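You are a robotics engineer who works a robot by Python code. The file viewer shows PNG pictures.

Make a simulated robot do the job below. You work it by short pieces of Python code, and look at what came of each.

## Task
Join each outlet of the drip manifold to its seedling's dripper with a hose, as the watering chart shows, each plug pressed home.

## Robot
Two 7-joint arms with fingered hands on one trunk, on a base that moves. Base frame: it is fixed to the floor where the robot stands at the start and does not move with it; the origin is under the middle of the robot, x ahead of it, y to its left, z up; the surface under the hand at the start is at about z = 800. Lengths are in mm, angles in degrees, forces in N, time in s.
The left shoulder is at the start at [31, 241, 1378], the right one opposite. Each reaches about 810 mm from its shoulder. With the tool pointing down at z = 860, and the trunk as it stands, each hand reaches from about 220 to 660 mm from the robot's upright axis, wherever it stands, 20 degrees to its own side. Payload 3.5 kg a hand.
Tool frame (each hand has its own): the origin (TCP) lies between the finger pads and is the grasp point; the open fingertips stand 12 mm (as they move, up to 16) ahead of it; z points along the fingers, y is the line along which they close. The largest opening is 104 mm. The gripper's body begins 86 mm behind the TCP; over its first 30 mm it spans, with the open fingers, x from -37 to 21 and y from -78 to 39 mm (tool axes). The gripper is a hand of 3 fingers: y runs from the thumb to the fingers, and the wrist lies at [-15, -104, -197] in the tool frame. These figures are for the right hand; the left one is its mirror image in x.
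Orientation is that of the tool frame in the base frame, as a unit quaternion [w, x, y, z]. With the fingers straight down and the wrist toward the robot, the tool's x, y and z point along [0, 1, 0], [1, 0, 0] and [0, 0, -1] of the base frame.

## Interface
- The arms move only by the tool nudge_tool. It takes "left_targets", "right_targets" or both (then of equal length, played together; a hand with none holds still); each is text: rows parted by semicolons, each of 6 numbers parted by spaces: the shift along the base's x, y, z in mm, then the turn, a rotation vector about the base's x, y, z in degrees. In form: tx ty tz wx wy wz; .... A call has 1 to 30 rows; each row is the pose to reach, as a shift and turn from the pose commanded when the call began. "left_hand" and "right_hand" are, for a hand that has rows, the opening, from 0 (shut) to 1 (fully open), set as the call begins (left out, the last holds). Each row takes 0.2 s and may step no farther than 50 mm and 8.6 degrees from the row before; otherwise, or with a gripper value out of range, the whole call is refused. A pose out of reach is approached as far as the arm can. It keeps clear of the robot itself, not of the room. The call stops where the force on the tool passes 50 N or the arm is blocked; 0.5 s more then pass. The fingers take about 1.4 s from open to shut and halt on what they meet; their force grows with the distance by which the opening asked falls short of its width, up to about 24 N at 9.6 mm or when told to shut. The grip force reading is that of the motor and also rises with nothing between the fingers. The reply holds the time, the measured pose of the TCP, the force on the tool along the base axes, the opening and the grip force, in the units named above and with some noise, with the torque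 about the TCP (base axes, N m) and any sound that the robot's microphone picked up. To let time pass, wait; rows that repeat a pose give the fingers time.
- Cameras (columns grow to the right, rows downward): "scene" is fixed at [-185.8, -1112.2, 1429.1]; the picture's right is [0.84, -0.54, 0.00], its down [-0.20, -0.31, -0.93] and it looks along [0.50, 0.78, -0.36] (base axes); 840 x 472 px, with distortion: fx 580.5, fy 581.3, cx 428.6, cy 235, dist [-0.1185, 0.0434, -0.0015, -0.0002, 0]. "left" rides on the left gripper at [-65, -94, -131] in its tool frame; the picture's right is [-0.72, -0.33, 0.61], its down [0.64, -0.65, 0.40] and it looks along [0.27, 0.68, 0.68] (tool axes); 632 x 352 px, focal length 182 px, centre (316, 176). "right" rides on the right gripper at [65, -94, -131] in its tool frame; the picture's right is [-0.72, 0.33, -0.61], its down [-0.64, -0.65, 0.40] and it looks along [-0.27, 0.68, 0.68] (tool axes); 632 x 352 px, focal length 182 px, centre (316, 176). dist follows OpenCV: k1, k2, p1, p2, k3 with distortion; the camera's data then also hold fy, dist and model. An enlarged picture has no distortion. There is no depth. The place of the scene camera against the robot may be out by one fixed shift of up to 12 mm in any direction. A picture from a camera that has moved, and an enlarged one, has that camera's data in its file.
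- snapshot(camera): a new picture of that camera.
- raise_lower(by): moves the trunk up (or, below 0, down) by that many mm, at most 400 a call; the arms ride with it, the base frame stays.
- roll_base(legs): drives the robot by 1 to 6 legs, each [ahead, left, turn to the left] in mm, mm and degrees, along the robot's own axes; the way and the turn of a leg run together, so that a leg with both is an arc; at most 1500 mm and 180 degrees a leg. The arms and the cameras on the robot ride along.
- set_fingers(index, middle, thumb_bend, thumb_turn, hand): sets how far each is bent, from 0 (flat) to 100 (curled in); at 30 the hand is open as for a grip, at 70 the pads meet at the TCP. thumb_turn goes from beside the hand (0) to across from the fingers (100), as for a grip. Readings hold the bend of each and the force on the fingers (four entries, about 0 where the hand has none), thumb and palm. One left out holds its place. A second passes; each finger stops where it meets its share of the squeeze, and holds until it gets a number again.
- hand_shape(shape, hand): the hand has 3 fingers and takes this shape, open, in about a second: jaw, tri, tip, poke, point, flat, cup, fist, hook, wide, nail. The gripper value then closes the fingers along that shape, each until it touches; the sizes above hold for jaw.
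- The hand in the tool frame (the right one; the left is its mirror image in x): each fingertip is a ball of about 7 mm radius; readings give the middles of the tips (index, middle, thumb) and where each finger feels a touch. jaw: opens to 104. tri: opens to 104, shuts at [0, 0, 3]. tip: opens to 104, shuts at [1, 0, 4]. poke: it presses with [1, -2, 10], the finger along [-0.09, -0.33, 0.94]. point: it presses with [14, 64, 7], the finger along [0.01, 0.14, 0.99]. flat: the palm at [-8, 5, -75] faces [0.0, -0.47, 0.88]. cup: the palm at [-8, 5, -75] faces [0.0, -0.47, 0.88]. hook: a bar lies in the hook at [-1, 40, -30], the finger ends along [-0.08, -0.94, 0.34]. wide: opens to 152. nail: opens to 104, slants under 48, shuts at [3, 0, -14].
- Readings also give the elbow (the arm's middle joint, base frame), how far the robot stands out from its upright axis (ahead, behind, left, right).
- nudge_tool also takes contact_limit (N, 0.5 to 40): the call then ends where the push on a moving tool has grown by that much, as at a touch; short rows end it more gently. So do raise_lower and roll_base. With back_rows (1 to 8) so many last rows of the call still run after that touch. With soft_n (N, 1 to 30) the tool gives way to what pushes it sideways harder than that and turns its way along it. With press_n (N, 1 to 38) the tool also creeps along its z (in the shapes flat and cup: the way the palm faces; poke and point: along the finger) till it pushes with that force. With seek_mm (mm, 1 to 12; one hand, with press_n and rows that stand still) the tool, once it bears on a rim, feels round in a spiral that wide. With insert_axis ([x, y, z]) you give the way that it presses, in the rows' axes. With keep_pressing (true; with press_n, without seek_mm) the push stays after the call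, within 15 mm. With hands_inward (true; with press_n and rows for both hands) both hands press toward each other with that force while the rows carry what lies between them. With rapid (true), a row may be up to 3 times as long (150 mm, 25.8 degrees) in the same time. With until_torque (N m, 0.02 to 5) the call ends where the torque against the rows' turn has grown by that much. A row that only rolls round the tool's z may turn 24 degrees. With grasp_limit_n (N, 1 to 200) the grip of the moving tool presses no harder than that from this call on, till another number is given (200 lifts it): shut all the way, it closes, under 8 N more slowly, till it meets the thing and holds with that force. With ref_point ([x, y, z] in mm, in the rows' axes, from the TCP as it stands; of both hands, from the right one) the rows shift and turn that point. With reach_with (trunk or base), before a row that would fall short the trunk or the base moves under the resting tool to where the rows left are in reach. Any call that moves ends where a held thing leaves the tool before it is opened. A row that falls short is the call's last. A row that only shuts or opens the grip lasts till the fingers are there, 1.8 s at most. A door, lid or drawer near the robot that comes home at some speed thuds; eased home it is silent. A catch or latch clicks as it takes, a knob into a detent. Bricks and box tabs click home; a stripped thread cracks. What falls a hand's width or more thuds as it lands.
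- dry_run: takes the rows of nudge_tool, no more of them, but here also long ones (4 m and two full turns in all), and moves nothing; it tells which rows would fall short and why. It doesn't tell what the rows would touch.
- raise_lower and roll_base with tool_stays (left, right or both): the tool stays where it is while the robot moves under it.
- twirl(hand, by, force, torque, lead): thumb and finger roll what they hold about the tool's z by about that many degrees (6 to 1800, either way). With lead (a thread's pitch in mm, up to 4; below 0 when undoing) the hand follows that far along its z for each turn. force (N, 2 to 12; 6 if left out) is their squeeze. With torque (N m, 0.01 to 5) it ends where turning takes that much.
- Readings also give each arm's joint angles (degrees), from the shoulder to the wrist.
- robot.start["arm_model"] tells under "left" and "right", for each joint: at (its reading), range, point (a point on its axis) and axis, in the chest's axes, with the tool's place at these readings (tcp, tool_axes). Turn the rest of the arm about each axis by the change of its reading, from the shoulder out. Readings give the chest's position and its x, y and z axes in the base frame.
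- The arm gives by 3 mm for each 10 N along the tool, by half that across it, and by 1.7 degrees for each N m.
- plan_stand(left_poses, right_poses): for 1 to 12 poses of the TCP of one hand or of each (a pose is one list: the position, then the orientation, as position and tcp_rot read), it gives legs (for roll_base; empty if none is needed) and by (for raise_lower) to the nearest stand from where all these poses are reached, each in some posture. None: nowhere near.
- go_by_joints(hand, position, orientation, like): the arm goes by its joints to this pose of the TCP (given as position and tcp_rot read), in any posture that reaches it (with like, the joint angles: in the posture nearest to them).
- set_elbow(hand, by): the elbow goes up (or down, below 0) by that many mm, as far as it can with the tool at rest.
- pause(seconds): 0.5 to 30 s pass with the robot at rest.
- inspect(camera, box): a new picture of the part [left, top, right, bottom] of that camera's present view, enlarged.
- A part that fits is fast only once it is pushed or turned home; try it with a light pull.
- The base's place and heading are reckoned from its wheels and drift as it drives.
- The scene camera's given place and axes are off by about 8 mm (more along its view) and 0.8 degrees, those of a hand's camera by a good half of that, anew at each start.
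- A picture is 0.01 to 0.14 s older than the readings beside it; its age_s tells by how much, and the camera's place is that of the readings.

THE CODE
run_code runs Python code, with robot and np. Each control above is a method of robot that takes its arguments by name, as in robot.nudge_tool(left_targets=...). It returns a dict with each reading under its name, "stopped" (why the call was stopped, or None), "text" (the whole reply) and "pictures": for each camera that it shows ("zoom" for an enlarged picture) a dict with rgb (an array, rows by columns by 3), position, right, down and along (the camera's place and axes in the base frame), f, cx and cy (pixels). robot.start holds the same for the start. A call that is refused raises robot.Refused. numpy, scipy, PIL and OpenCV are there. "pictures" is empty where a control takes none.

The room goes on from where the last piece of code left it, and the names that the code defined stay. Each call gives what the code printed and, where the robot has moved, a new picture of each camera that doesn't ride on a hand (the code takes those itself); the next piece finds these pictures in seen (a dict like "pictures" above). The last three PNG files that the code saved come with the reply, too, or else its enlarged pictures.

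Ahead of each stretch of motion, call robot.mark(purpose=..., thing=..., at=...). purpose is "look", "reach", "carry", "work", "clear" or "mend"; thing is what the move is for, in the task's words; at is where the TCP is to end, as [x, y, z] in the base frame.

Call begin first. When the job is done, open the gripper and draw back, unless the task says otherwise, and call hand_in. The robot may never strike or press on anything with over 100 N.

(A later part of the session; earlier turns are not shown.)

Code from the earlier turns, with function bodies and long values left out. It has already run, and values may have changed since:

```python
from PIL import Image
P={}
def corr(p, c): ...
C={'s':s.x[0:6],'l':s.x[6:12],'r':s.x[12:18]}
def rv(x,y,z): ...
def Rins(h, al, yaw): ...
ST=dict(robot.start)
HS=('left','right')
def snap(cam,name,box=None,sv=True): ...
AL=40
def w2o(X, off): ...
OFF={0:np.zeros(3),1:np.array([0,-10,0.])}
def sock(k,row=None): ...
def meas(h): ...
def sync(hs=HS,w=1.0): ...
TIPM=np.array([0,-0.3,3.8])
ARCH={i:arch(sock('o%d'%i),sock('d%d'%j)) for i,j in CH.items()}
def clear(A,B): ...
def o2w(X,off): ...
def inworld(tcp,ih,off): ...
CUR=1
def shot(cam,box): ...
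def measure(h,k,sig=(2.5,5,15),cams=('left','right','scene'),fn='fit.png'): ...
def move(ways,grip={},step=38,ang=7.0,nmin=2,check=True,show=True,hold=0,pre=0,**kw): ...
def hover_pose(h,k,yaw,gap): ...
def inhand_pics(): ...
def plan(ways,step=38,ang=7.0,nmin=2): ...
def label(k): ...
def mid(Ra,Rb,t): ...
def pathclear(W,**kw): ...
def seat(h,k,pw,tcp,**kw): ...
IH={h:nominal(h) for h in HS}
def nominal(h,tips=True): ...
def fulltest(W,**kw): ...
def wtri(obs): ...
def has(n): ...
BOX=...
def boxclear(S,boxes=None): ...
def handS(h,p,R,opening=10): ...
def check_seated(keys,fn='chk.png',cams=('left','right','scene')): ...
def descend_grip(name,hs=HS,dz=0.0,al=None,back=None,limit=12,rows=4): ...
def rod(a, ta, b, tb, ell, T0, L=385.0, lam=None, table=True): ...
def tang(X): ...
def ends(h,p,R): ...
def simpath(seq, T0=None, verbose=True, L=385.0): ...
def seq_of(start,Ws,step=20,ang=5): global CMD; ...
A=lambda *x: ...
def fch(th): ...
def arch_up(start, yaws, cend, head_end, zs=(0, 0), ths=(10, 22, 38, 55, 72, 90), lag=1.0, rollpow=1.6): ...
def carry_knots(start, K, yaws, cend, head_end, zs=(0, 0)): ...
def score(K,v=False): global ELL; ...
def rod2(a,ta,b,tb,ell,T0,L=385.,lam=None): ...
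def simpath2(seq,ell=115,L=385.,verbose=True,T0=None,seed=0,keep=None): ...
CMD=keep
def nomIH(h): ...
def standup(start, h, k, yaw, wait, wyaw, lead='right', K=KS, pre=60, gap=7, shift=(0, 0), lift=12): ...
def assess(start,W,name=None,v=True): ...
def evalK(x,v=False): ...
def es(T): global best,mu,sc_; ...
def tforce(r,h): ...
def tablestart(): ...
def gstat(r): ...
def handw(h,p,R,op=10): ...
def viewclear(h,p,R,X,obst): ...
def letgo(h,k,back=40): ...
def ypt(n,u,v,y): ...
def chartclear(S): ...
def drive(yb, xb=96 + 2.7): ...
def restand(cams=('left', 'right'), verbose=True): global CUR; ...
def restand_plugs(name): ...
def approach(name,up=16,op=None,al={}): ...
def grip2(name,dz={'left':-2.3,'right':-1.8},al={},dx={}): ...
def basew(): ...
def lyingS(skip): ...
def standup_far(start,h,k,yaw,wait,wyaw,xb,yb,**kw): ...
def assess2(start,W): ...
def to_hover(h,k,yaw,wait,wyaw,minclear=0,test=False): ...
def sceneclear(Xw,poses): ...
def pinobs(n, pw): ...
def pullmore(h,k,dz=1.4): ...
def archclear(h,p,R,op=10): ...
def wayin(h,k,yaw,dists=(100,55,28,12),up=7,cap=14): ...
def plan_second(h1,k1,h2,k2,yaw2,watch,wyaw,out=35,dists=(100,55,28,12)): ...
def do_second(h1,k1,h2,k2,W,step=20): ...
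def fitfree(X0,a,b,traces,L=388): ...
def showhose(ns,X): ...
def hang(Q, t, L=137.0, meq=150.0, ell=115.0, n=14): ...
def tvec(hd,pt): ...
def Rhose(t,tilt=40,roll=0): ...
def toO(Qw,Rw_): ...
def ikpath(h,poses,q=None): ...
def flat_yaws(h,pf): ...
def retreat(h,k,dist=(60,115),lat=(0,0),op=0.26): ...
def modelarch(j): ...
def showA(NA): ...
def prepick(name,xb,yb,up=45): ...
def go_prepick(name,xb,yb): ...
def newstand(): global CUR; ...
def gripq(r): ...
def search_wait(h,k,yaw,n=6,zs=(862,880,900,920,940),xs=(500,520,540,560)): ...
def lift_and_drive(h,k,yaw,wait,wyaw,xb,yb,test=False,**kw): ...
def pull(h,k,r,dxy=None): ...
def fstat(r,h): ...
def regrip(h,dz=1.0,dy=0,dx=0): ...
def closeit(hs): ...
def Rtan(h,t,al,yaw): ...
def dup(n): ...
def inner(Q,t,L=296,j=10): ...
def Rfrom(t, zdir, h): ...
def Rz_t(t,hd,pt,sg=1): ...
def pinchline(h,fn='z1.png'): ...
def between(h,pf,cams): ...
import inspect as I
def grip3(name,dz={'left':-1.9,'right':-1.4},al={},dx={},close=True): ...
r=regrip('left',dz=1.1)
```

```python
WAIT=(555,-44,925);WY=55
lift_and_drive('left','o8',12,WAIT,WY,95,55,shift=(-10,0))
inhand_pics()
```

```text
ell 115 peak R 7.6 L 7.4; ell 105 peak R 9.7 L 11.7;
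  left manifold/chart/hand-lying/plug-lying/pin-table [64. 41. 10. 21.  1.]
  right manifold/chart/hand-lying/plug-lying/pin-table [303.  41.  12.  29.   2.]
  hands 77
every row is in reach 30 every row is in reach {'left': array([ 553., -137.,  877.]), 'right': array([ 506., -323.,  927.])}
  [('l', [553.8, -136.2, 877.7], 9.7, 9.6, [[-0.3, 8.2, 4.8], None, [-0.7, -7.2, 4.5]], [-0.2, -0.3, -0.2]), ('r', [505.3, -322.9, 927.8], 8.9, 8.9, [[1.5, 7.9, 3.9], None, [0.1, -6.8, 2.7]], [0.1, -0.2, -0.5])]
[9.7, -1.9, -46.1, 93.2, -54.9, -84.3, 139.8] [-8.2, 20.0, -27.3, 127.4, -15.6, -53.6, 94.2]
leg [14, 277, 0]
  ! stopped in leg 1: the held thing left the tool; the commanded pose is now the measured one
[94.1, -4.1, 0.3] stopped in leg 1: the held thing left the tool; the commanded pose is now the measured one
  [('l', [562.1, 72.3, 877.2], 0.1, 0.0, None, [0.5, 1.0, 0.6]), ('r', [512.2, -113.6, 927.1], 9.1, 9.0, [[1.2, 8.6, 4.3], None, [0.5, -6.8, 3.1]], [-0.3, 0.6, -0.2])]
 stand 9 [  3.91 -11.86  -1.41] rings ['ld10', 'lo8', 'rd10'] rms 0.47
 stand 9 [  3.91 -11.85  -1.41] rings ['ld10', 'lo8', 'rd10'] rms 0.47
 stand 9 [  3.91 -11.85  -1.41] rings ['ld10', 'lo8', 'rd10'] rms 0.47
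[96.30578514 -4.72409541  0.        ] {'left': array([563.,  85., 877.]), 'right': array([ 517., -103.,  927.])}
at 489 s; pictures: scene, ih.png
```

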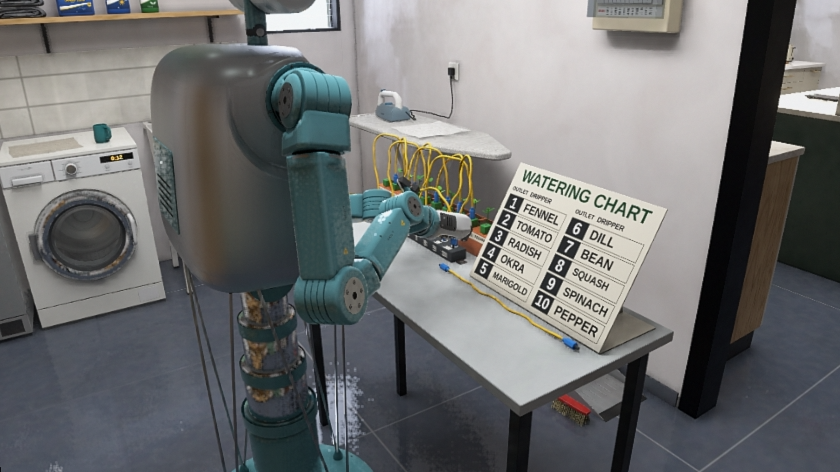

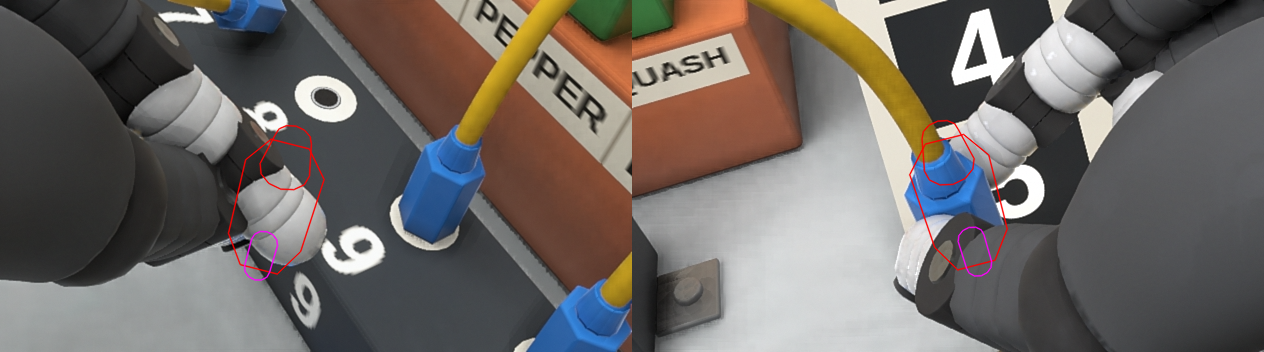

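```python
print(ST['text'])
a=snap('left','l_a');b=snap('right','r_a');c=snap('scene','s_a',[360,110,540,280])
print(a,b,c)
```

```text
,
        [201, 195, 194],
        [201, 195, 193]],

       ...,

       [[ 53,  89,  94],
        [ 53,  89,  93],
        [ 52,  87,  92],
        ...,
        [ 73,  77,  86],
        [ 74,  78,  88],
        [ 76,  80,  89]],

       [[ 53,  90,  94],
        [ 53,  89,  92],
        [ 53,  89,  93],
        ...,
        [ 71,  76,  86],
        [ 73,  77,  87],
        [ 74,  78,  87]],

       [[ 54,  90,  94],
        [ 53,  89,  92],
        [ 53,  88,  92],
        ...,
        [ 71,  76,  86],
        [ 70,  75,  85],
        [ 70,  73,  84]]], shape=(352, 632, 3), dtype=uint8), 'cam': 'left', 'st': {'stopped': 'stopped in leg 1: the held thing left the tool; the commanded pose is now the measured one', 'time_s': 478.9, 'left_position': [562.1, 72.3, 877.2], 'left_tcp_rot': [0.418, 0.1, 0.902, -0.046], 'left_wrist_force': [0.5, 1.0, 0.6], 'left_ft_torque': [-0.01, -0.03, 0.01], 'left_grip_width': 0.1, 'left_gripper_force': 16.2, 'left_shape': 'tip', 'left_bend': [69.0, 96.0, 70.0, 100.0], 'left_finger forces': [0.1, 0.1, 0.0, 0.0, 0.0, 0.1], 'left_fingertips': [[-3.3, 4.3, 3.9], [9.3, -3.3, -51.8], [2.4, -2.2, 3.8]], 'left_joint angles': [9.6, -1.9, -46.1, 93.3, -54.9, -84.3, 139.7], 'left_elbow': [185.0, 205.3, 980.0], 'right_position': [512.2, -113.6, 927.1], 'right_tcp_rot': [-0.192, 0.808, 0.415, 0.372], 'right_wrist_force': [-0.3, 0.6, -0.2], 'right_ft_torque': [-0.04, -0.03, -0.01], 'right_grip_width': 12.6, 'right_gripper_force': 10.4, 'right_shape': 'tip', 'right_bend': [66.0, 100.0, 65.0, 100.0], 'right_finger forces': [9.1, 0.0, 0.0, 0.1, 9.0, 0.1], 'right_fingertips': [[1.0, 12.8, 4.7], [-9.0, -2.3, -59.1], [0.0, -13.3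, 2.3]], 'right_touch': [[1.2, 8.6, 4.3], None, [0.5, -6.8, 3.1]], 'right_joint angles': [-8.2, 20.1, -27.2, 127.4, -15.4, -53.5, 94.1], 'right_elbow': [107.6, -336.9, 990.3], 'trunk travel left (down, up)': [-374.0, 380.0], 'robot x, y, heading': [94.1, -4.1, 0.3], 'stands out': [486.0, 240.0, 303.0, 401.0], 'chest position': [122.4, -4.8, 1279.2], 'chest axes': [[0.9971, 0.0078, -0.0759], [-0.0078, 1.0, 0.0004], [0.0759, 0.0002, 0.9971]], 'stopped in leg 1': 'the held thing left the tool; the commanded pose is now the measured one'}} {'position': array([ 402.4, -105.4, 1061. ]), 'right': array([-0.2777, -0.9482, -0.1538]), 'down': array([-0.5937,  0.2954, -0.7486]), 'along': array([ 0.7552, -0.1165, -0.645 ]), 'f': 181.8, 'cx': 316.0, 'cy': 176.0, 'age_s': 0.045, 'rgb': array([[[222, 215, 214],
        [222, 215, 214],
        [221, 215, 215],
        ...,
        [186, 182, 184],
        [185, 182, 183],
        [188, 182, 183]],

       [[221, 215, 214],
        [220, 215, 214],
        [220, 215, 215],
        ...,
        [187, 183, 184],
        [186, 182, 183],
        [188, 182, 184]],

       [[221, 215, 213],
        [221, 216, 214],
        [220, 215, 214],
        ...,
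        [187, 182, 184],
        [188, 184, 185],
        [188, 183, 184]],

       ...,

       [[116, 157, 160],
        [113, 155, 158],
        [108, 150, 154],
        ...,
        [ 63, 103, 111],
        [ 62, 102, 110],
        [ 61, 102, 108]],

       [[114, 155, 157],
        [115, 157, 159],
        [108, 151, 155],
        ...,
        [ 62, 103, 110],
        [ 63, 104, 110],
        [ 61, 103, 109]],

       [[109, 151, 152],
        [108, 150, 153],
        [104, 148, 152],
        ...,
        [ 62, 103, 110],
        [ 63, 104, 110],
        [ 64, 107, 112]]], shape=(352, 632, 3), dtype=uint8), 'cam': 'right', 'st': {'stopped': 'stopped in leg 1: the held thing left the tool; the commanded pose is now the measured one', 'time_s': 478.9, 'left_position': [562.1, 72.3, 877.2], 'left_tcp_rot': [0.418, 0.1, 0.902, -0.046], 'left_wrist_force': [0.5, 1.0, 0.6], 'left_ft_torque': [-0.01, -0.03, 0.01], 'left_grip_width': 0.1, 'left_gripper_force': 16.2, 'left_shape': 'tip', 'left_bend': [69.0, 96.0, 70.0, 100.0], 'left_finger forces': [0.1, 0.1, 0.0, 0.0, 0.0, 0.1], 'left_fingertips': [[-3.3, 4.3, 3.9], [9.3, -3.3, -51.8], [2.4, -2.2, 3.8]], 'left_joint angles': [9.6, -1.9, -46.1, 93.3, -54.9, -84.3, 139.7], 'left_elbow': [185.0, 205.3, 980.0], 'right_position': [512.2, -113.6, 927.1], 'right_tcp_rot': [-0.192, 0.808, 0.415, 0.372], 'right_wrist_force': [-0.3, 0.6, -0.2], 'right_ft_torque': [-0.04, -0.03, -0.01], 'right_grip_width': 12.6, 'right_gripper_force': 10.4, 'right_shape': 'tip', 'right_bend': [66.0, 100.0, 65.0, 100.0], 'right_finger forces': [9.1, 0.0, 0.0, 0.1, 9.0, 0.1], 'right_fingertips': [[1.0, 12.8, 4.7], [-9.0, -2.3, -59.1], [0.0, -13.3, 2.3]], 'right_touch': [[1.2, 8.6, 4.3], None, [0.5, -6.8, 3.1]], 'right_joint angles': [-8.2, 20.1, -27.2,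 127.4, -15.4, -53.5, 94.1], 'right_elbow': [107.6, -336.9, 990.3], 'trunk travel left (down, up)': [-374.0, 380.0], 'robot x, y, heading': [94.1, -4.1, 0.3], 'stands out': [486.0, 240.0, 303.0, 401.0], 'chest position': [122.4, -4.8, 1279.2], 'chest axes': [[0.9971, 0.0078, -0.0759], [-0.0078, 1.0, 0.0004], [0.0759, 0.0002, 0.9971]], 'stopped in leg 1': 'the held thing left the tool; the commanded pose is now the measured one'}} {'position': array([ -185.7, -1112.4,  1429.1]), 'right': array([ 0.8426, -0.5385,  0.    ]), 'down': array([-0.1963, -0.3071, -0.9312]), 'along': array([ 0.5015,  0.7847, -0.3644]), 'f': 1609.7, 'cx': 359.6, 'cy': 349.0, 'age_s': 0.063, 'rgb': array([[[  5,  17,  19],
        [ 24,  38,  40],
        [ 24,  40,  42],
        ...,
        [186, 182, 181],
        [186, 181, 181],
        [185, 180, 180]],

       [[  5,  18,  19],
        [ 22,  38,  40],
        [ 22,  39,  41],
        ...,
        [186, 182, 181],
        [185, 181, 180],
        [183, 180, 179]],

       [[  3,  17,  18],
        [ 25,  41,  44],
        [ 20,  37,  40],
        ...,
        [186, 180, 180],
        [185, 181, 180],
        [184, 180, 179]],

       ...,

       [[ 44,  73,  78],
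        [ 43,  71,  76],
        [ 46,  71,  76],
        ...,
        [201, 197, 184],
        [200, 196, 183],
        [199, 195, 181]],

       [[ 44,  74,  79],
        [ 44,  73,  78],
        [ 47,  74,  79],
        ...,
        [218, 214, 201],
        [226, 223, 210],
        [228, 225, 213]],

       [[ 47,  79,  84],
        [ 45,  75,  81],
        [ 46,  74,  79],
        ...,
        [128, 125, 113],
        [ 90,  87,  77],
        [ 71,  69,  60]]], shape=(475, 840, 3), dtype=uint8), 'cam': 'scene', 'st': {'stopped': 'stopped in leg 1: the held thing left the tool; the commanded pose is now the measured one', 'time_s': 478.9, 'left_position': [562.1, 72.3, 877.2], 'left_tcp_rot': [0.418, 0.1, 0.902, -0.046], 'left_wrist_force': [0.5, 1.0, 0.6], 'left_ft_torque': [-0.01, -0.03, 0.01], 'left_grip_width': 0.1, 'left_gripper_force': 16.2, 'left_shape': 'tip', 'left_bend': [69.0, 96.0, 70.0, 100.0], 'left_finger forces': [0.1, 0.1, 0.0, 0.0, 0.0, 0.1], 'left_fingertips': [[-3.3, 4.3, 3.9], [9.3, -3.3, -51.8], [2.4, -2.2, 3.8]], 'left_joint angles': [9.6, -1.9, -46.1, 93.3, -54.9, -84.3, 139.7], 'left_elbow': [185.0, 205.3, 980.0], 'right_position': [512.2, -113.6, 927.1], 'right_tcp_rot': [-0.192, 0.808, 0.415, 0.372], 'right_wrist_force': [-0.3, 0.6, -0.2], 'right_ft_torque': [-0.04, -0.03, -0.01], 'right_grip_width': 12.6, 'right_gripper_force': 10.4, 'right_shape': 'tip', 'right_bend': [66.0, 100.0, 65.0, 100.0], 'right_finger forces': [9.1, 0.0, 0.0, 0.1, 9.0, 0.1], 'right_fingertips': [[1.0, 12.8, 4.7], [-9.0, -2.3, -59.1], [0.0, -13.3, 2.3]], 'right_touch': [[1.2, 8.6, 4.3], None, [0.5, -6.8, 3.1]], 'right_joint angles': [-8.2, 20.1, -27.2, 127.4, -15.4, -53.5, 94.1], 'right_elbow': [107.6, -336.9, 990.3], 'trunk travel left (down, up)': [-374.0, 380.0],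 'robot x, y, heading': [94.1, -4.1, 0.3], 'stands out': [486.0, 240.0, 303.0, 401.0], 'chest position': [122.4, -4.8, 1279.2], 'chest axes': [[0.9971, 0.0078, -0.0759], [-0.0078, 1.0, 0.0004], [0.0759, 0.0002, 0.9971]], 'stopped in leg 1': 'the held thing left the tool; the commanded pose is now the measured one'}}
at 492 s; pictures: l_a.png, r_a.png, s_a.png
```

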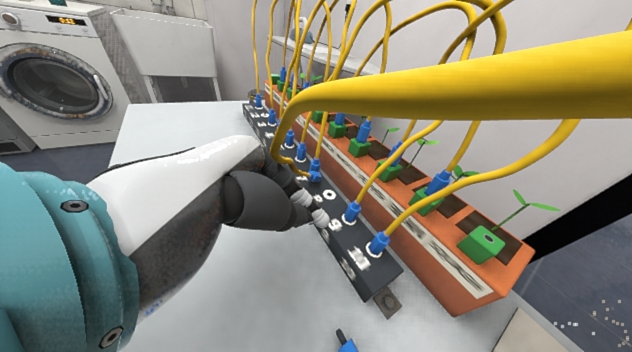

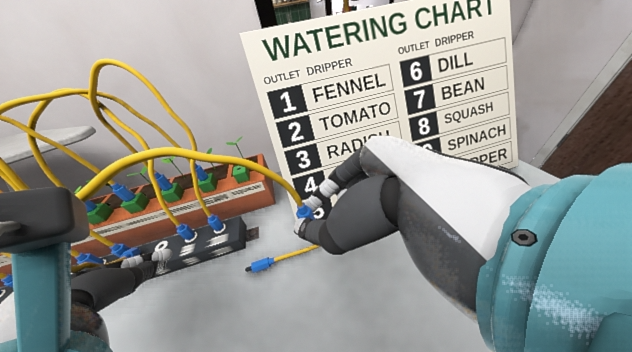

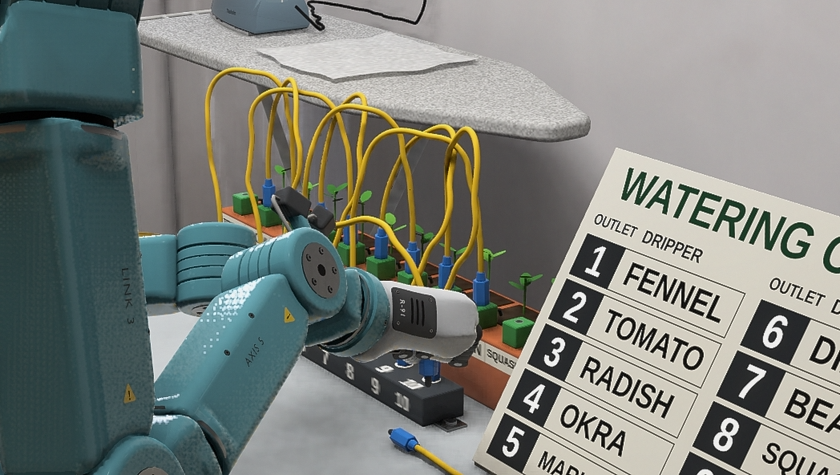

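```python
NL=shot('left',[0,0,632,352]);NR=shot('right',[0,0,632,352])
nl2=shot('left',[250,120,370,200]);nr2=shot('right',[40,215,170,295]);ns2=shot('scene',[390,150,500,260])
print(NL,NR,nl2,nr2,ns2)
Image.fromarray(np.asarray(P[nl2]['rgb'])).save('z1.png');Image.fromarray(np.asarray(P[nr2]['rgb'])).save('z2.png');Image.fromarray(np.asarray(P[ns2]['rgb'])).save('z3.png')
```

```text
l1324 r1325 l1326 r1327 s1328
at 496 s; pictures: z1.png, z2.png, z3.png
```

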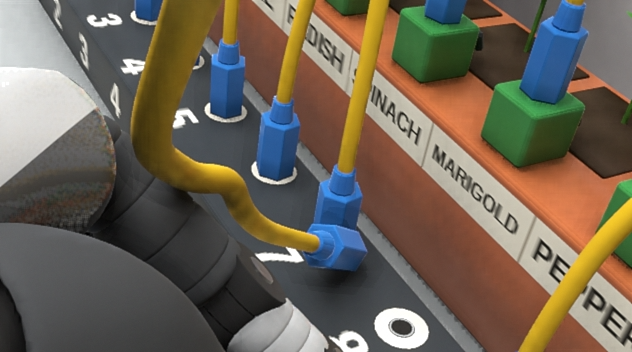

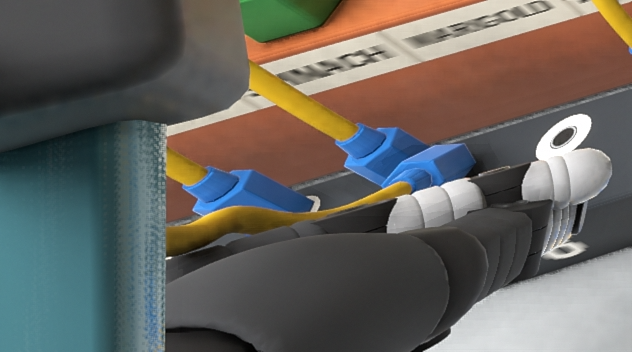

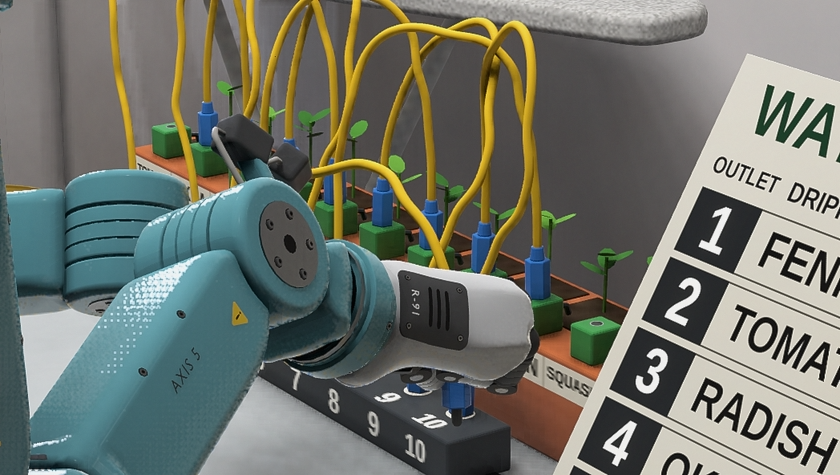

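```python
off=OFF[CUR]
for h in HS: print(h,'cam',o2w(corr(P[NL if h=='left' else NR],C[h[0]])[0],off).round(),CMD[h][0].round(1),meas(h)[0].round(1))
IH['right']=nominal('right')
pl,_=wtri([(nl2,337,247),(nr2,440,167)]) if isinstance(wtri([(nl2,337,247),(nr2,440,167)]),tuple) else (wtri([(nl2,337,247),(nr2,440,167)]),0)
print('loose plug',np.round(pl,1))
for yaw in (25,28,32):
    w2=wayin('right','d10',yaw,dists=(95,55,28,12))
    W={'right':w2,'left':[CMD['left']]*len(w2)}
    pathclear(W);print(fulltest({'right':w2},step=18)[:200])
    S=[handw('right',*q) for q in plan(W,12,3)['right']];print(' chart %.0f boxes %.0f'%(min(chartclear(s) for s in S),min(boxclear(s,BOX[:2]+BOX[13:]) for s in S)),[o2w(w[0],off)[0].round().tolist() for w in w2])
    X=sock('d10')+[0,0,8];print(' view',viewclear('left',*CMD['left'],w2o(X,off)[0],[handS('right',*w2[-1])]+[np.c_[w2o(ARCH[j][:,:3],off),ARCH[j][:,3]] for j in (9,10)]),sceneclear(X,{'right':w2[-1]}))
```

```text
left cam [[ 488.    3. 1016.]] [562.5  74.1 877. ] [562.5  74.  877. ]
right cam [[ 407. -101. 1065.]] [ 512.6 -112.7  927. ] [ 512.6 -112.7  927. ]
loose plug [621.5 174.5 834.2]
  s 95 lat 0 clr 68;  s 55 lat 0 clr 38;  s 28 lat 0 clr 19;  s 12 lat 12 clr 14;
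 clearance {'right': (np.float64(-0.4), 10, [678.0, -26.0, 927.0]), 'left': (np.float64(44.5), 9, [563.0, 74.0, 877.0]), 'hands': -36}
right hand would fall short: row 7, 8, 9, 10, 11, 12, 13, 14 (row 7: the arm would meet the robot's body; short by 10.0 mm and 2.0 degrees; the last pose is in reach with the trunk moved by -50.0 mm; 
 chart 5 boxes 9 [[595.0, -53.0, 934.0], [631.0, -36.0, 934.0], [656.0, -24.0, 934.0], [675.0, -28.0, 934.0], [681.0, -12.0, 927.0]]
 view (47, 226, [-6, 78, 33]) {'right': 11}
  s 95 lat 0 clr 71;  s 55 lat 0 clr 41;  s 28 lat 0 clr 21;  s 12 lat 8 clr 15;
 clearance {'right': (np.float64(2.4), 10, [679.0, -26.0, 927.0]), 'left': (np.float64(44.5), 9, [563.0, 74.0, 877.0]), 'hands': -30}
right hand would fall short: row 7, 8, 9, 10, 11, 12, 13 (row 7: the arm would meet the robot's body; short by 5.0 mm and 0.0 degrees; the last pose is in reach with the trunk moved by -50.0 mm; with 
 chart 6 boxes 8 [[597.0, -57.0, 934.0], [633.0, -38.0, 934.0], [656.0, -26.0, 934.0], [674.0, -25.0, 934.0], [681.0, -13.0, 927.0]]
 view (47, 226, [-7, 78, 33]) {'right': 12}
  s 95 lat 0 clr 75;  s 55 lat 0 clr 44;  s 28 lat 0 clr 25;  s 12 lat 0 clr 14;
 clearance {'right': (np.float64(6.0), 10, [679.0, -27.0, 927.0]), 'left': (np.float64(44.5), 9, [563.0, 74.0, 877.0]), 'hands': -27}
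right hand would fall short: row 8, 9, 10, 11, 12, 13 (row 8: the arm would meet the other arm; short by 6.0 mm and 0.0 degrees; the last pose is in reach with the trunk moved by -50.0 mm; with reach_
 chart 8 boxes 8 [[601.0, -63.0, 934.0], [635.0, -42.0, 934.0], [658.0, -28.0, 934.0], [671.0, -19.0, 934.0], [681.0, -13.0, 927.0]]
 view (47, 226, [-3, 78, 33]) {'right': 12}
at 502 s; pictures: scene
```

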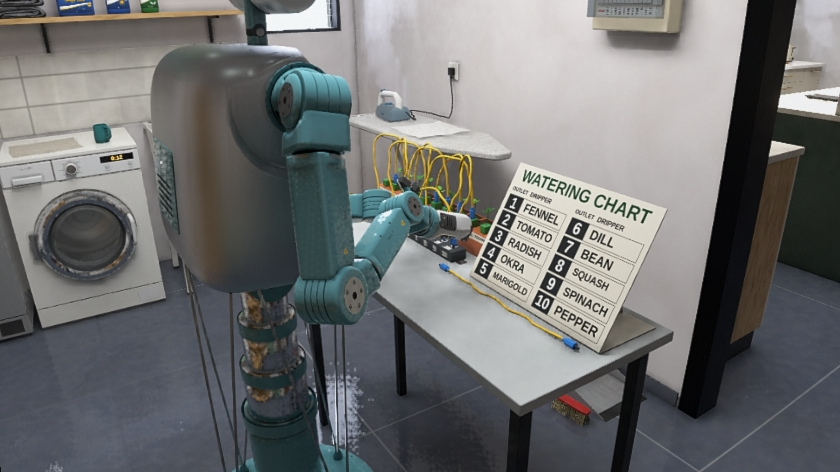

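```python
pwR=inworld(meas('right'),IH['right'],OFF[CUR]);a=pwR[0]-pwR[1][:,2]*20
b=wtri([(nl2,312,243),(nr2,412,183)]);b=np.array(b[0] if isinstance(b,tuple) else b);print(a.round(),b.round())
trs={NL:[(632,75),(500,85),(400,93),(330,97),(300,103),(287,120),(279,140),(277,152),(285,159),(296,164),(304,170),(311,173)],NR:[(303,205),(290,187),(265,170),(230,160),(190,155),(155,153),(120,160),(100,177),(80,197)],ns2:[(440,278),(420,225),(395,185),(365,168),(335,168),(312,175)]}
X0=np.array([a,a+[0,10,50],[500,-30,1010],[505,30,1005],[540,100,950],[570,140,880],b])
XH=fitfree(X0,a,b,trs,L=390);print(XH[::2].round().astype(int).tolist());showhose([NL,NR,ns2],XH)
SL=handw('left',*CMD['left']);print('dist to left hand',[round(clear(np.r_[x,2.5][None],SL)) for x in XH[::2]])
# free shape with the right plug over d10
T0=tang(XH)[0] 
for s in (0,0.33,0.66,1):
    aa=a+(sock('d10')+[0,0,50]-a)*s
    X,T0,Ma,Mb,lam=rod(aa,np.array([0,0,1.]),b,None,115,T0,L=390);print(s,Ma.round(1),lam.round(),X[::5].round().astype(int).tolist())
pR,RR=hover_pose('right','d10',32,7);SR=handS('right',pR,RR);X=w2o(sock('d10')+[0,0,8],OFF[CUR])[0];res=[]
for x in (480,510,540):
  for y in (100,130,160,190):
    for z in (860,890,920):
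      for wy in (15,30,45):
        Rw=rv(0,0,OFF[CUR][2])@Rins('left',AL,wy);wp=w2o([x,y,z],OFF[CUR])[0];So=handS('left',wp,Rw)
        hc=clear(SR,So)
        if hc<28: continue
        ang,dist,vc=viewclear('left',wp,Rw,X,[SR]+[np.c_[w2o(ARCH[j][:,:3],OFF[CUR]),ARCH[j][:,3]] for j in (9,10)])
        res.append((min(vc[0],8)-0.1*max(ang-40,0)-0.02*dist,(x,y,z,wy),round(hc),ang,dist,vc))
res.sort(key=lambda t:-t[0]);[print(t[1:]) for t in res[:10]]
```

```text
[ 519. -100.  943.] [604. 164. 850.]
cost 43.92112630795266 len 420.86920736945103
[[519, -100, 943], [518, -93, 968], [518, -78, 990], [519, -57, 1007], [519, -33, 1019], [514, -8, 1020], [508, 16, 1011], [509, 40, 1001], [516, 62, 989], [524, 83, 975], [532, 102, 959], [537, 121, 942], [542, 139, 923], [551, 154, 904], [566, 164, 886], [586, 167, 868], [604, 164, 850]]
dist to left hand [106, 87, 67, 46, 26, 7, 2, 21, 34, 25, 13, 4, 9, 25, 41, 58, 70]
0 [-16.   -4.2   0. ] [ 18.  55. -98.] [[519, -100, 943], [512, -69, 995], [504, -6, 1000], [506, 50, 968], [525, 95, 925], [559, 131, 884], [604, 164, 850]]
0.33 [-12.6 -11.8   0. ] [   7.   56. -105.] [[574, -71, 943], [552, -45, 995], [517, 7, 997], [501, 59, 962], [513, 102, 916], [552, 136, 877], [604, 164, 850]]
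0.66 [ -7.  -16.3   0. ] [  -6.   54. -111.] [[628, -41, 943], [598, -26, 995], [545, 9, 995], [514, 50, 958], [517, 91, 909], [553, 130, 872], [604, 164, 850]]
1 [ -0.4 -18.    0. ] [ -22.   49. -115.] [[684, -11, 943], [650, -8, 995], [589, 5, 995], [546, 31, 955], [538, 71, 906], [562, 118, 869], [604, 164, 850]]
((540, 100, 860, 45), 57, 38, 282, [14, 65, 20])
((540, 100, 860, 30), 33, 44, 266, [14, 71, 26])
((540, 100, 890, 45), 48, 34, 293, [11, 63, 19])
((540, 130, 860, 45), 81, 42, 292, [14, 57, 14])
((540, 130, 890, 45), 74, 39, 303, [11, 55, 13])
((540, 100, 920, 45), 47, 32, 307, [8, 61, 18])
((510, 100, 860, 45), 75, 38, 309, [16, 68, 23])
((510, 100, 890, 30), 42, 41, 304, [13, 71, 26])
((510, 100, 860, 30), 52, 44, 293, [15, 73, 28])
((540, 130, 890, 30), 45, 46, 285, [11, 61, 17])
at 504 s; pictures: t1.png, t2.png
```

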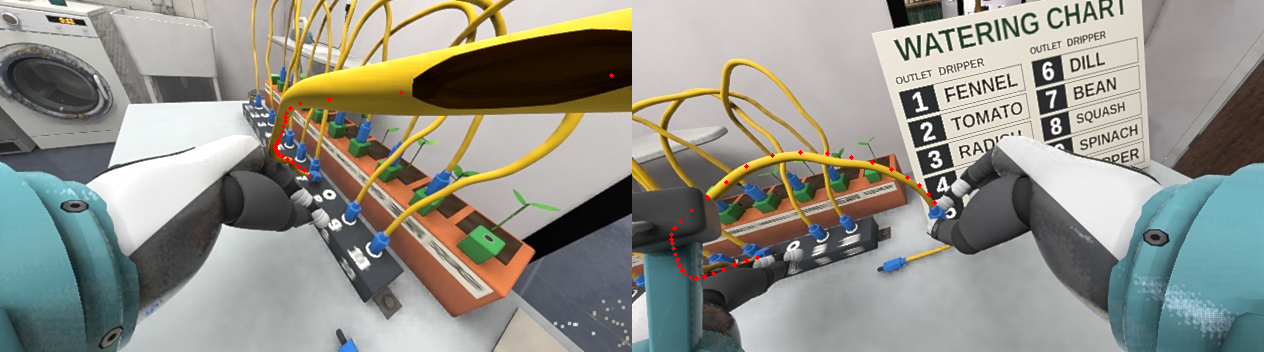

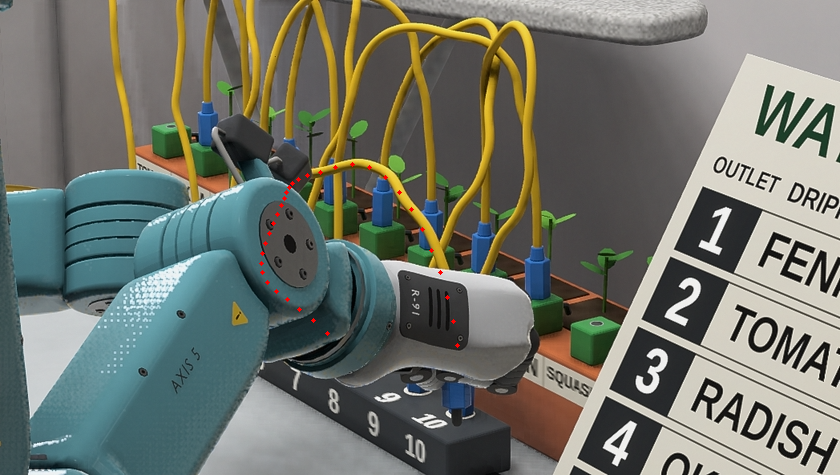

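```python
off=OFF[CUR];w2=wayin('right','d10',32,dists=(95,55,28,12))
Rw=rv(0,0,off[2])@Rins('left',AL,40);wp=w2o([515,112,875],off)[0];cl=CMD['left'];cr=CMD['right']
W={'left':[(cl[0]+(wp-cl[0])*[0.7,0.4,0.5],mid(cl[1],Rw,0.45))]+[(wp,Rw)]*len(w2),'right':[(cr[0]+(w2[0][0]-cr[0])*0.45,mid(cr[1],w2[0][1],0.45))]+w2}
o=pathclear(W);t=fulltest(W,step=15);print(t)
S=[handw('right',*q) for q in plan(W,12,3)['right']];cc=min(chartclear(s) for s in S);print('chart',cc)
assert 'short' not in t and o['hands']>20 and cc>4
robot.mark(purpose='carry',thing='hose plug to '+label('d10'),at=w2[-1][0].round().tolist())
r=move(W,step=15,show=False);gstat(r);sync(w=0.5)
if not r['bad']: pw,tcp,ns=measure('right','d10',sig=(3,7,20))
NL=shot('left',[0,0,632,352]);NR=shot('right',[0,0,632,352]);Image.fromarray(np.hstack([P[NL]['rgb'],P[NR]['rgb']])).save('t1.png')
```

```text
s 95 lat 0 clr 75;  s 55 lat 0 clr 44;  s 28 lat 0 clr 25;  s 12 lat 0 clr 14;
 clearance {'left': (np.float64(46.5), 9, [560.0, 75.0, 877.0]), 'right': (np.float64(6.0), 10, [679.0, -27.0, 927.0]), 'hands': 63}
every row is in reach
chart 8.152994601191306
  [('l', [514.9, 101.0, 873.1], 0.0, 0.0, None, [-0.2, -0.1, -0.2]), ('r', [678.5, -26.1, 929.1], 9.2, 9.2, [[0.3, 8.1, 3.8], None, [1.5, -6.8, 3.3]], [-1.4, -0.8, 0.0])]
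 reg left [0.1, -0.0, 0.9, -0.1, 0.1, 0.0] 6 0.32
 reg right [0.0, 0.0, 0.0, 0.0, 0.0, 0.0] 0 0.0
 reg scene [-0.1, 0.1, 0.1, 0.0, -0.0, 0.0] 2 0.1
 fit d [ 1.4  0.2 -2.3 -4.4  2.4 -2.8] sd [0.2 0.1 0.1 1.  1.  2.2] cost 8.6 [('l1329', 90), ('r1335', 76), ('s1341', 56)]
 tip-socket [-0.46 -1.03  6.26] axis tilt [-2.3 -4.5]
 in hand [-2.1  0.3  7.9] [-0.812  0.044  0.582] tcp [677.8 -26.  928.6] cmd [678.3 -26.3 928. ]
at 521 s; pictures: scene, fit.png, t1.png
```

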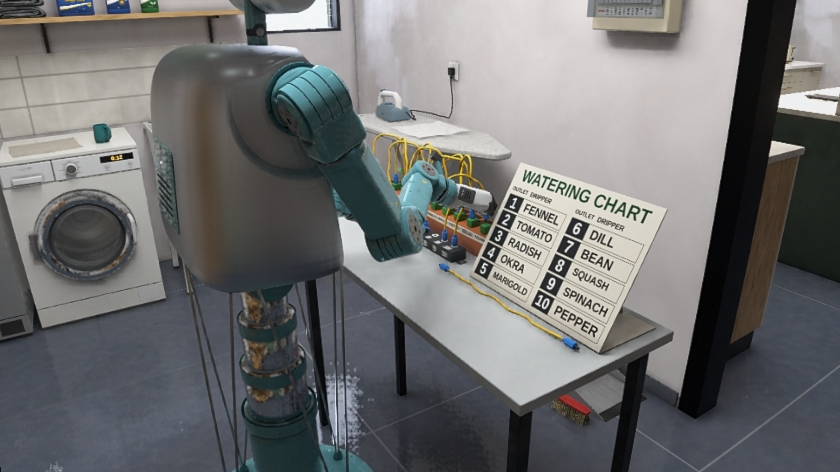

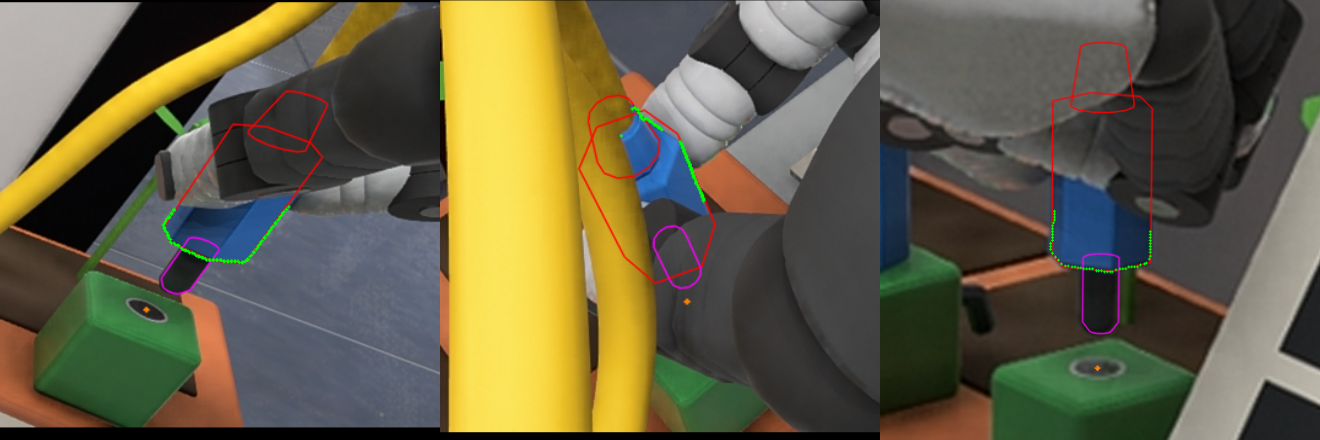

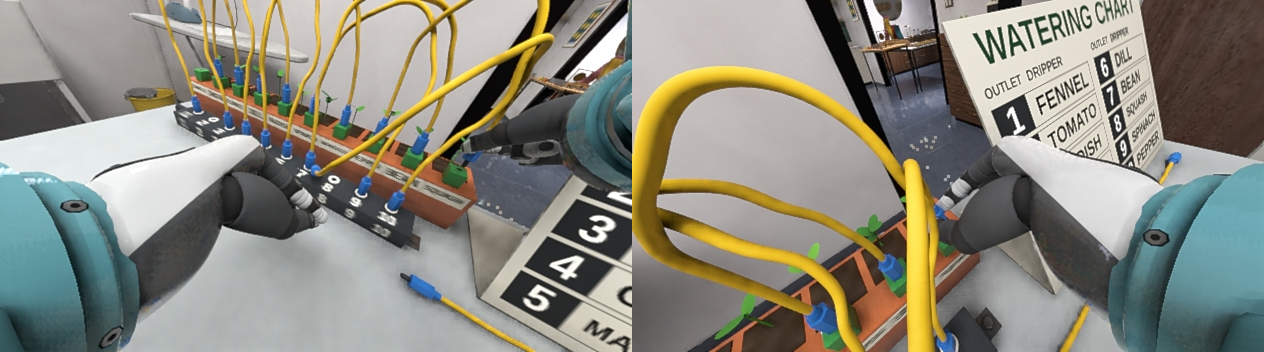

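```python
good,pw,tcp,r=seat('right','d10',pw,tcp)
NL=shot('left',[0,0,632,352]);NR=shot('right',[0,0,632,352]);Image.fromarray(np.hstack([P[NL]['rgb'],P[NR]['rgb']])).save('t1.png')
```

```text
! heard: snap
 press right d10 snap True F [-3.4, -3.3, 16.5] z 909.7 cmd 899.0 None
 pull F [-2.9, -1.6, -2.0] z 913.1 []
 reg left [0.0, 0.1, 0.4, -0.1, 0.1, 0.0] 3 0.18
 reg right [0.0, 0.0, 0.0, 0.0, 0.0, 0.0] 0 0.0
 reg scene [-0.0, -0.1, 0.0, 0.0, -0.0, -0.0] 1 0.0
 fit d [ 0.5  0.6 -0.1 -1.1  0.2 -3.4] sd [0.2 0.1 0.1 0.8 1.  2.9] cost 14.3 [('l1344', 90), ('r1350', 90), ('s1356', 39)]
 tip-socket [ -0.34  -0.87 -10.32] axis tilt [-1.3 -1.7]
 in hand [-1.7  0.   8.6] [-0.823  0.049  0.566] tcp [676.7 -28.  911.9] cmd [677.3 -26.9 912.3]
 SEATED
at 536 s; pictures: scene, fit.png, t1.png
```

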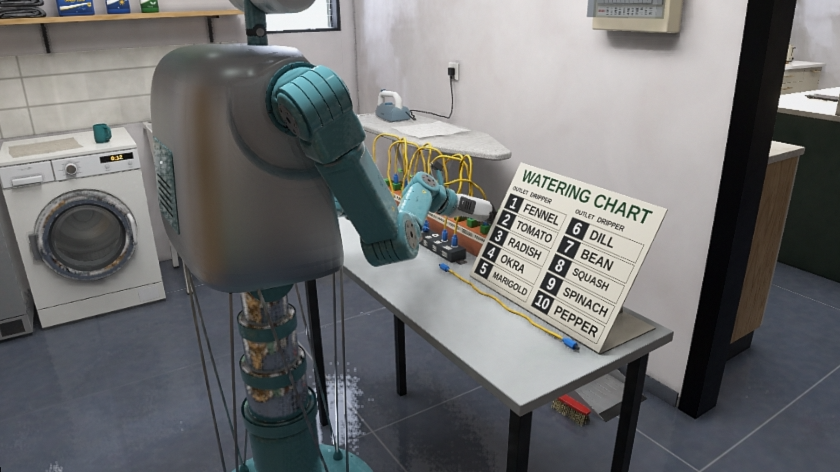

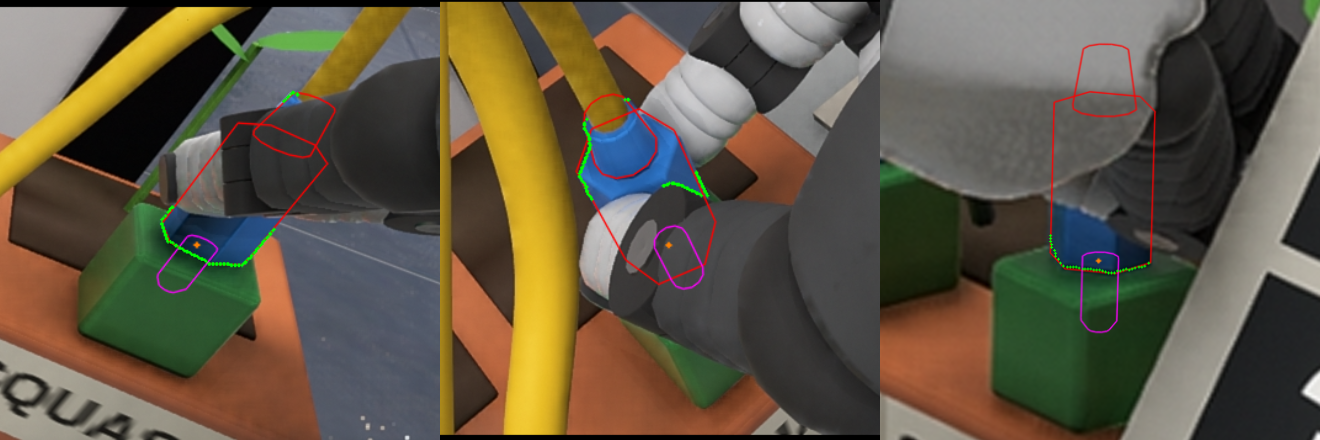

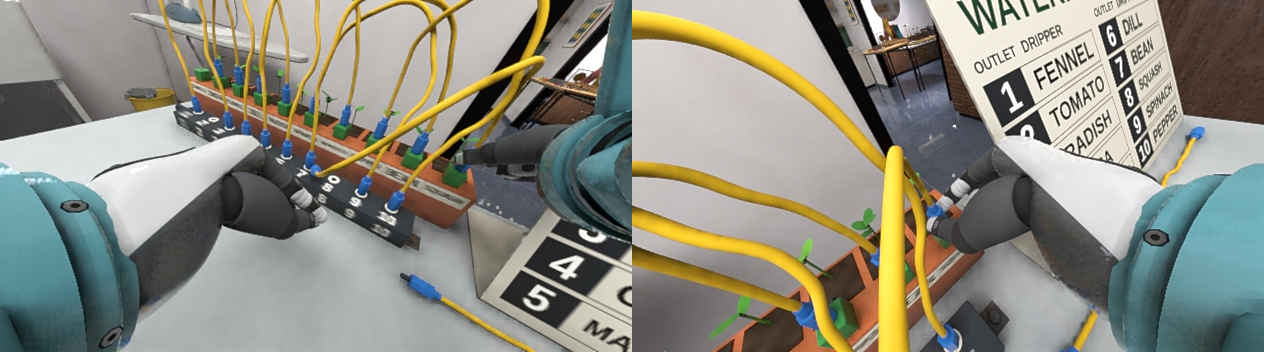

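```python
NS_=shot('scene',[390,130,510,260]);Image.fromarray(np.asarray(P[NS_]['rgb'])).save('z1.png')
nl2=shot('left',[270,110,420,200]);Image.fromarray(np.asarray(P[nl2]['rgb'])).save('z2.png')
nl3=shot('left',[380,0,632,200]);Image.fromarray(np.asarray(P[nl3]['rgb'])).save('z3.png')
```

```text
at 539 s; pictures: z1.png, z2.png, z3.png
```

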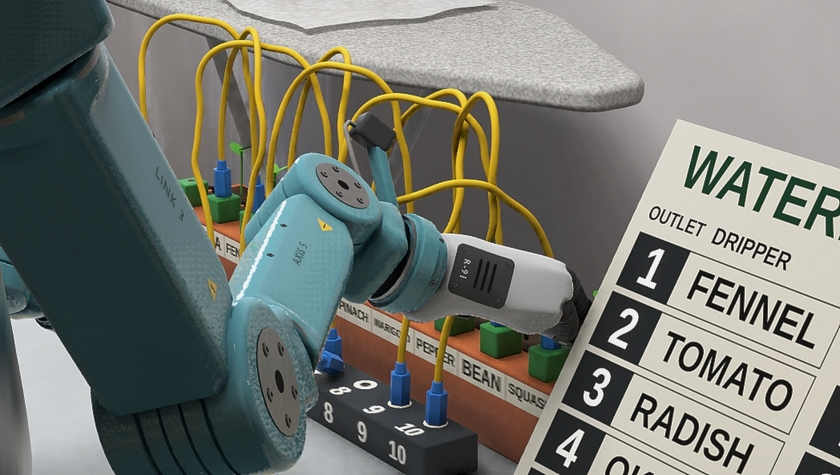

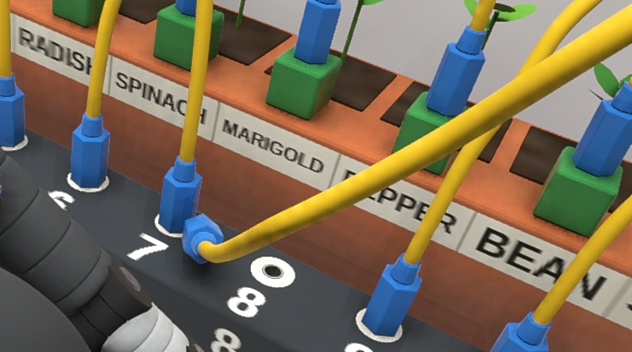

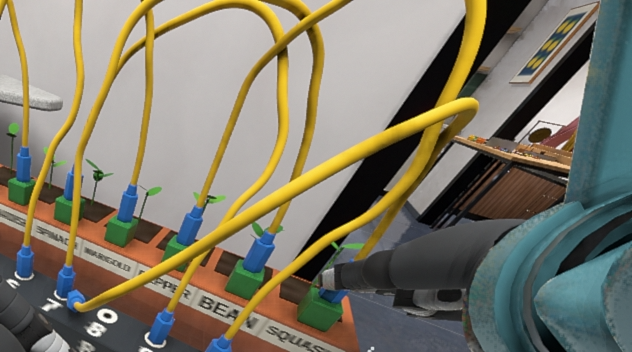

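```python
a=sock('d10')+[0,0,32]
b=wtri([(nl2,206,246),(NS_,323,362)]);b=np.array(b[0] if isinstance(b,tuple) else b);print(b.round(1))
trs={nl3:[(358,262),(385,222),(420,175),(445,140),(470,110),(470,103),(440,112),(380,138),(300,184),(200,246),(140,279),(90,305)],
     NR:[(298,198),(285,178),(270,155),(262,150),(261,200),(262,280),(262,350)],
     NS_:[(549,252),(537,222),(510,200),(485,186),(455,183),(425,190),(400,200)]}
X0=np.array([a,a+[-10,0,45],[640,0,995],[590,20,990],[565,60,940],[570,110,890],b])
XH=fitfree(X0,a,b,trs,L=395);print(XH[::2].round().astype(int).tolist());showhose([nl3,NR,NS_],XH)
for j in (7,9,10): print(j,[round(clear(np.r_[x,2.5][None],ARCH[j])) for x in XH[::2]])
```

```text
[598.9 156.1 847.7]
cost 26.293510296634068 len 404.36459744453566
[[684, -11, 925], [685, -9, 950], [680, -5, 975], [666, 0, 995], [647, 6, 1010], [624, 15, 1017], [602, 27, 1013], [582, 40, 1006], [563, 53, 996], [548, 66, 981], [541, 80, 962], [542, 95, 941], [549, 108, 921], [559, 120, 901], [571, 132, 882], [584, 144, 864], [599, 156, 848]]
7 [49, 53, 54, 56, 62, 72, 83, 98, 115, 130, 133, 121, 104, 86, 68, 45, 25]
9 [90, 80, 72, 65, 65, 68, 71, 77, 86, 92, 92, 88, 81, 72, 64, 58, 61]
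10 [61, 50, 37, 18, 1, 21, 44, 65, 84, 96, 102, 103, 102, 100, 97, 99, 101]
at 539 s; pictures: t1.png, t2.png
```

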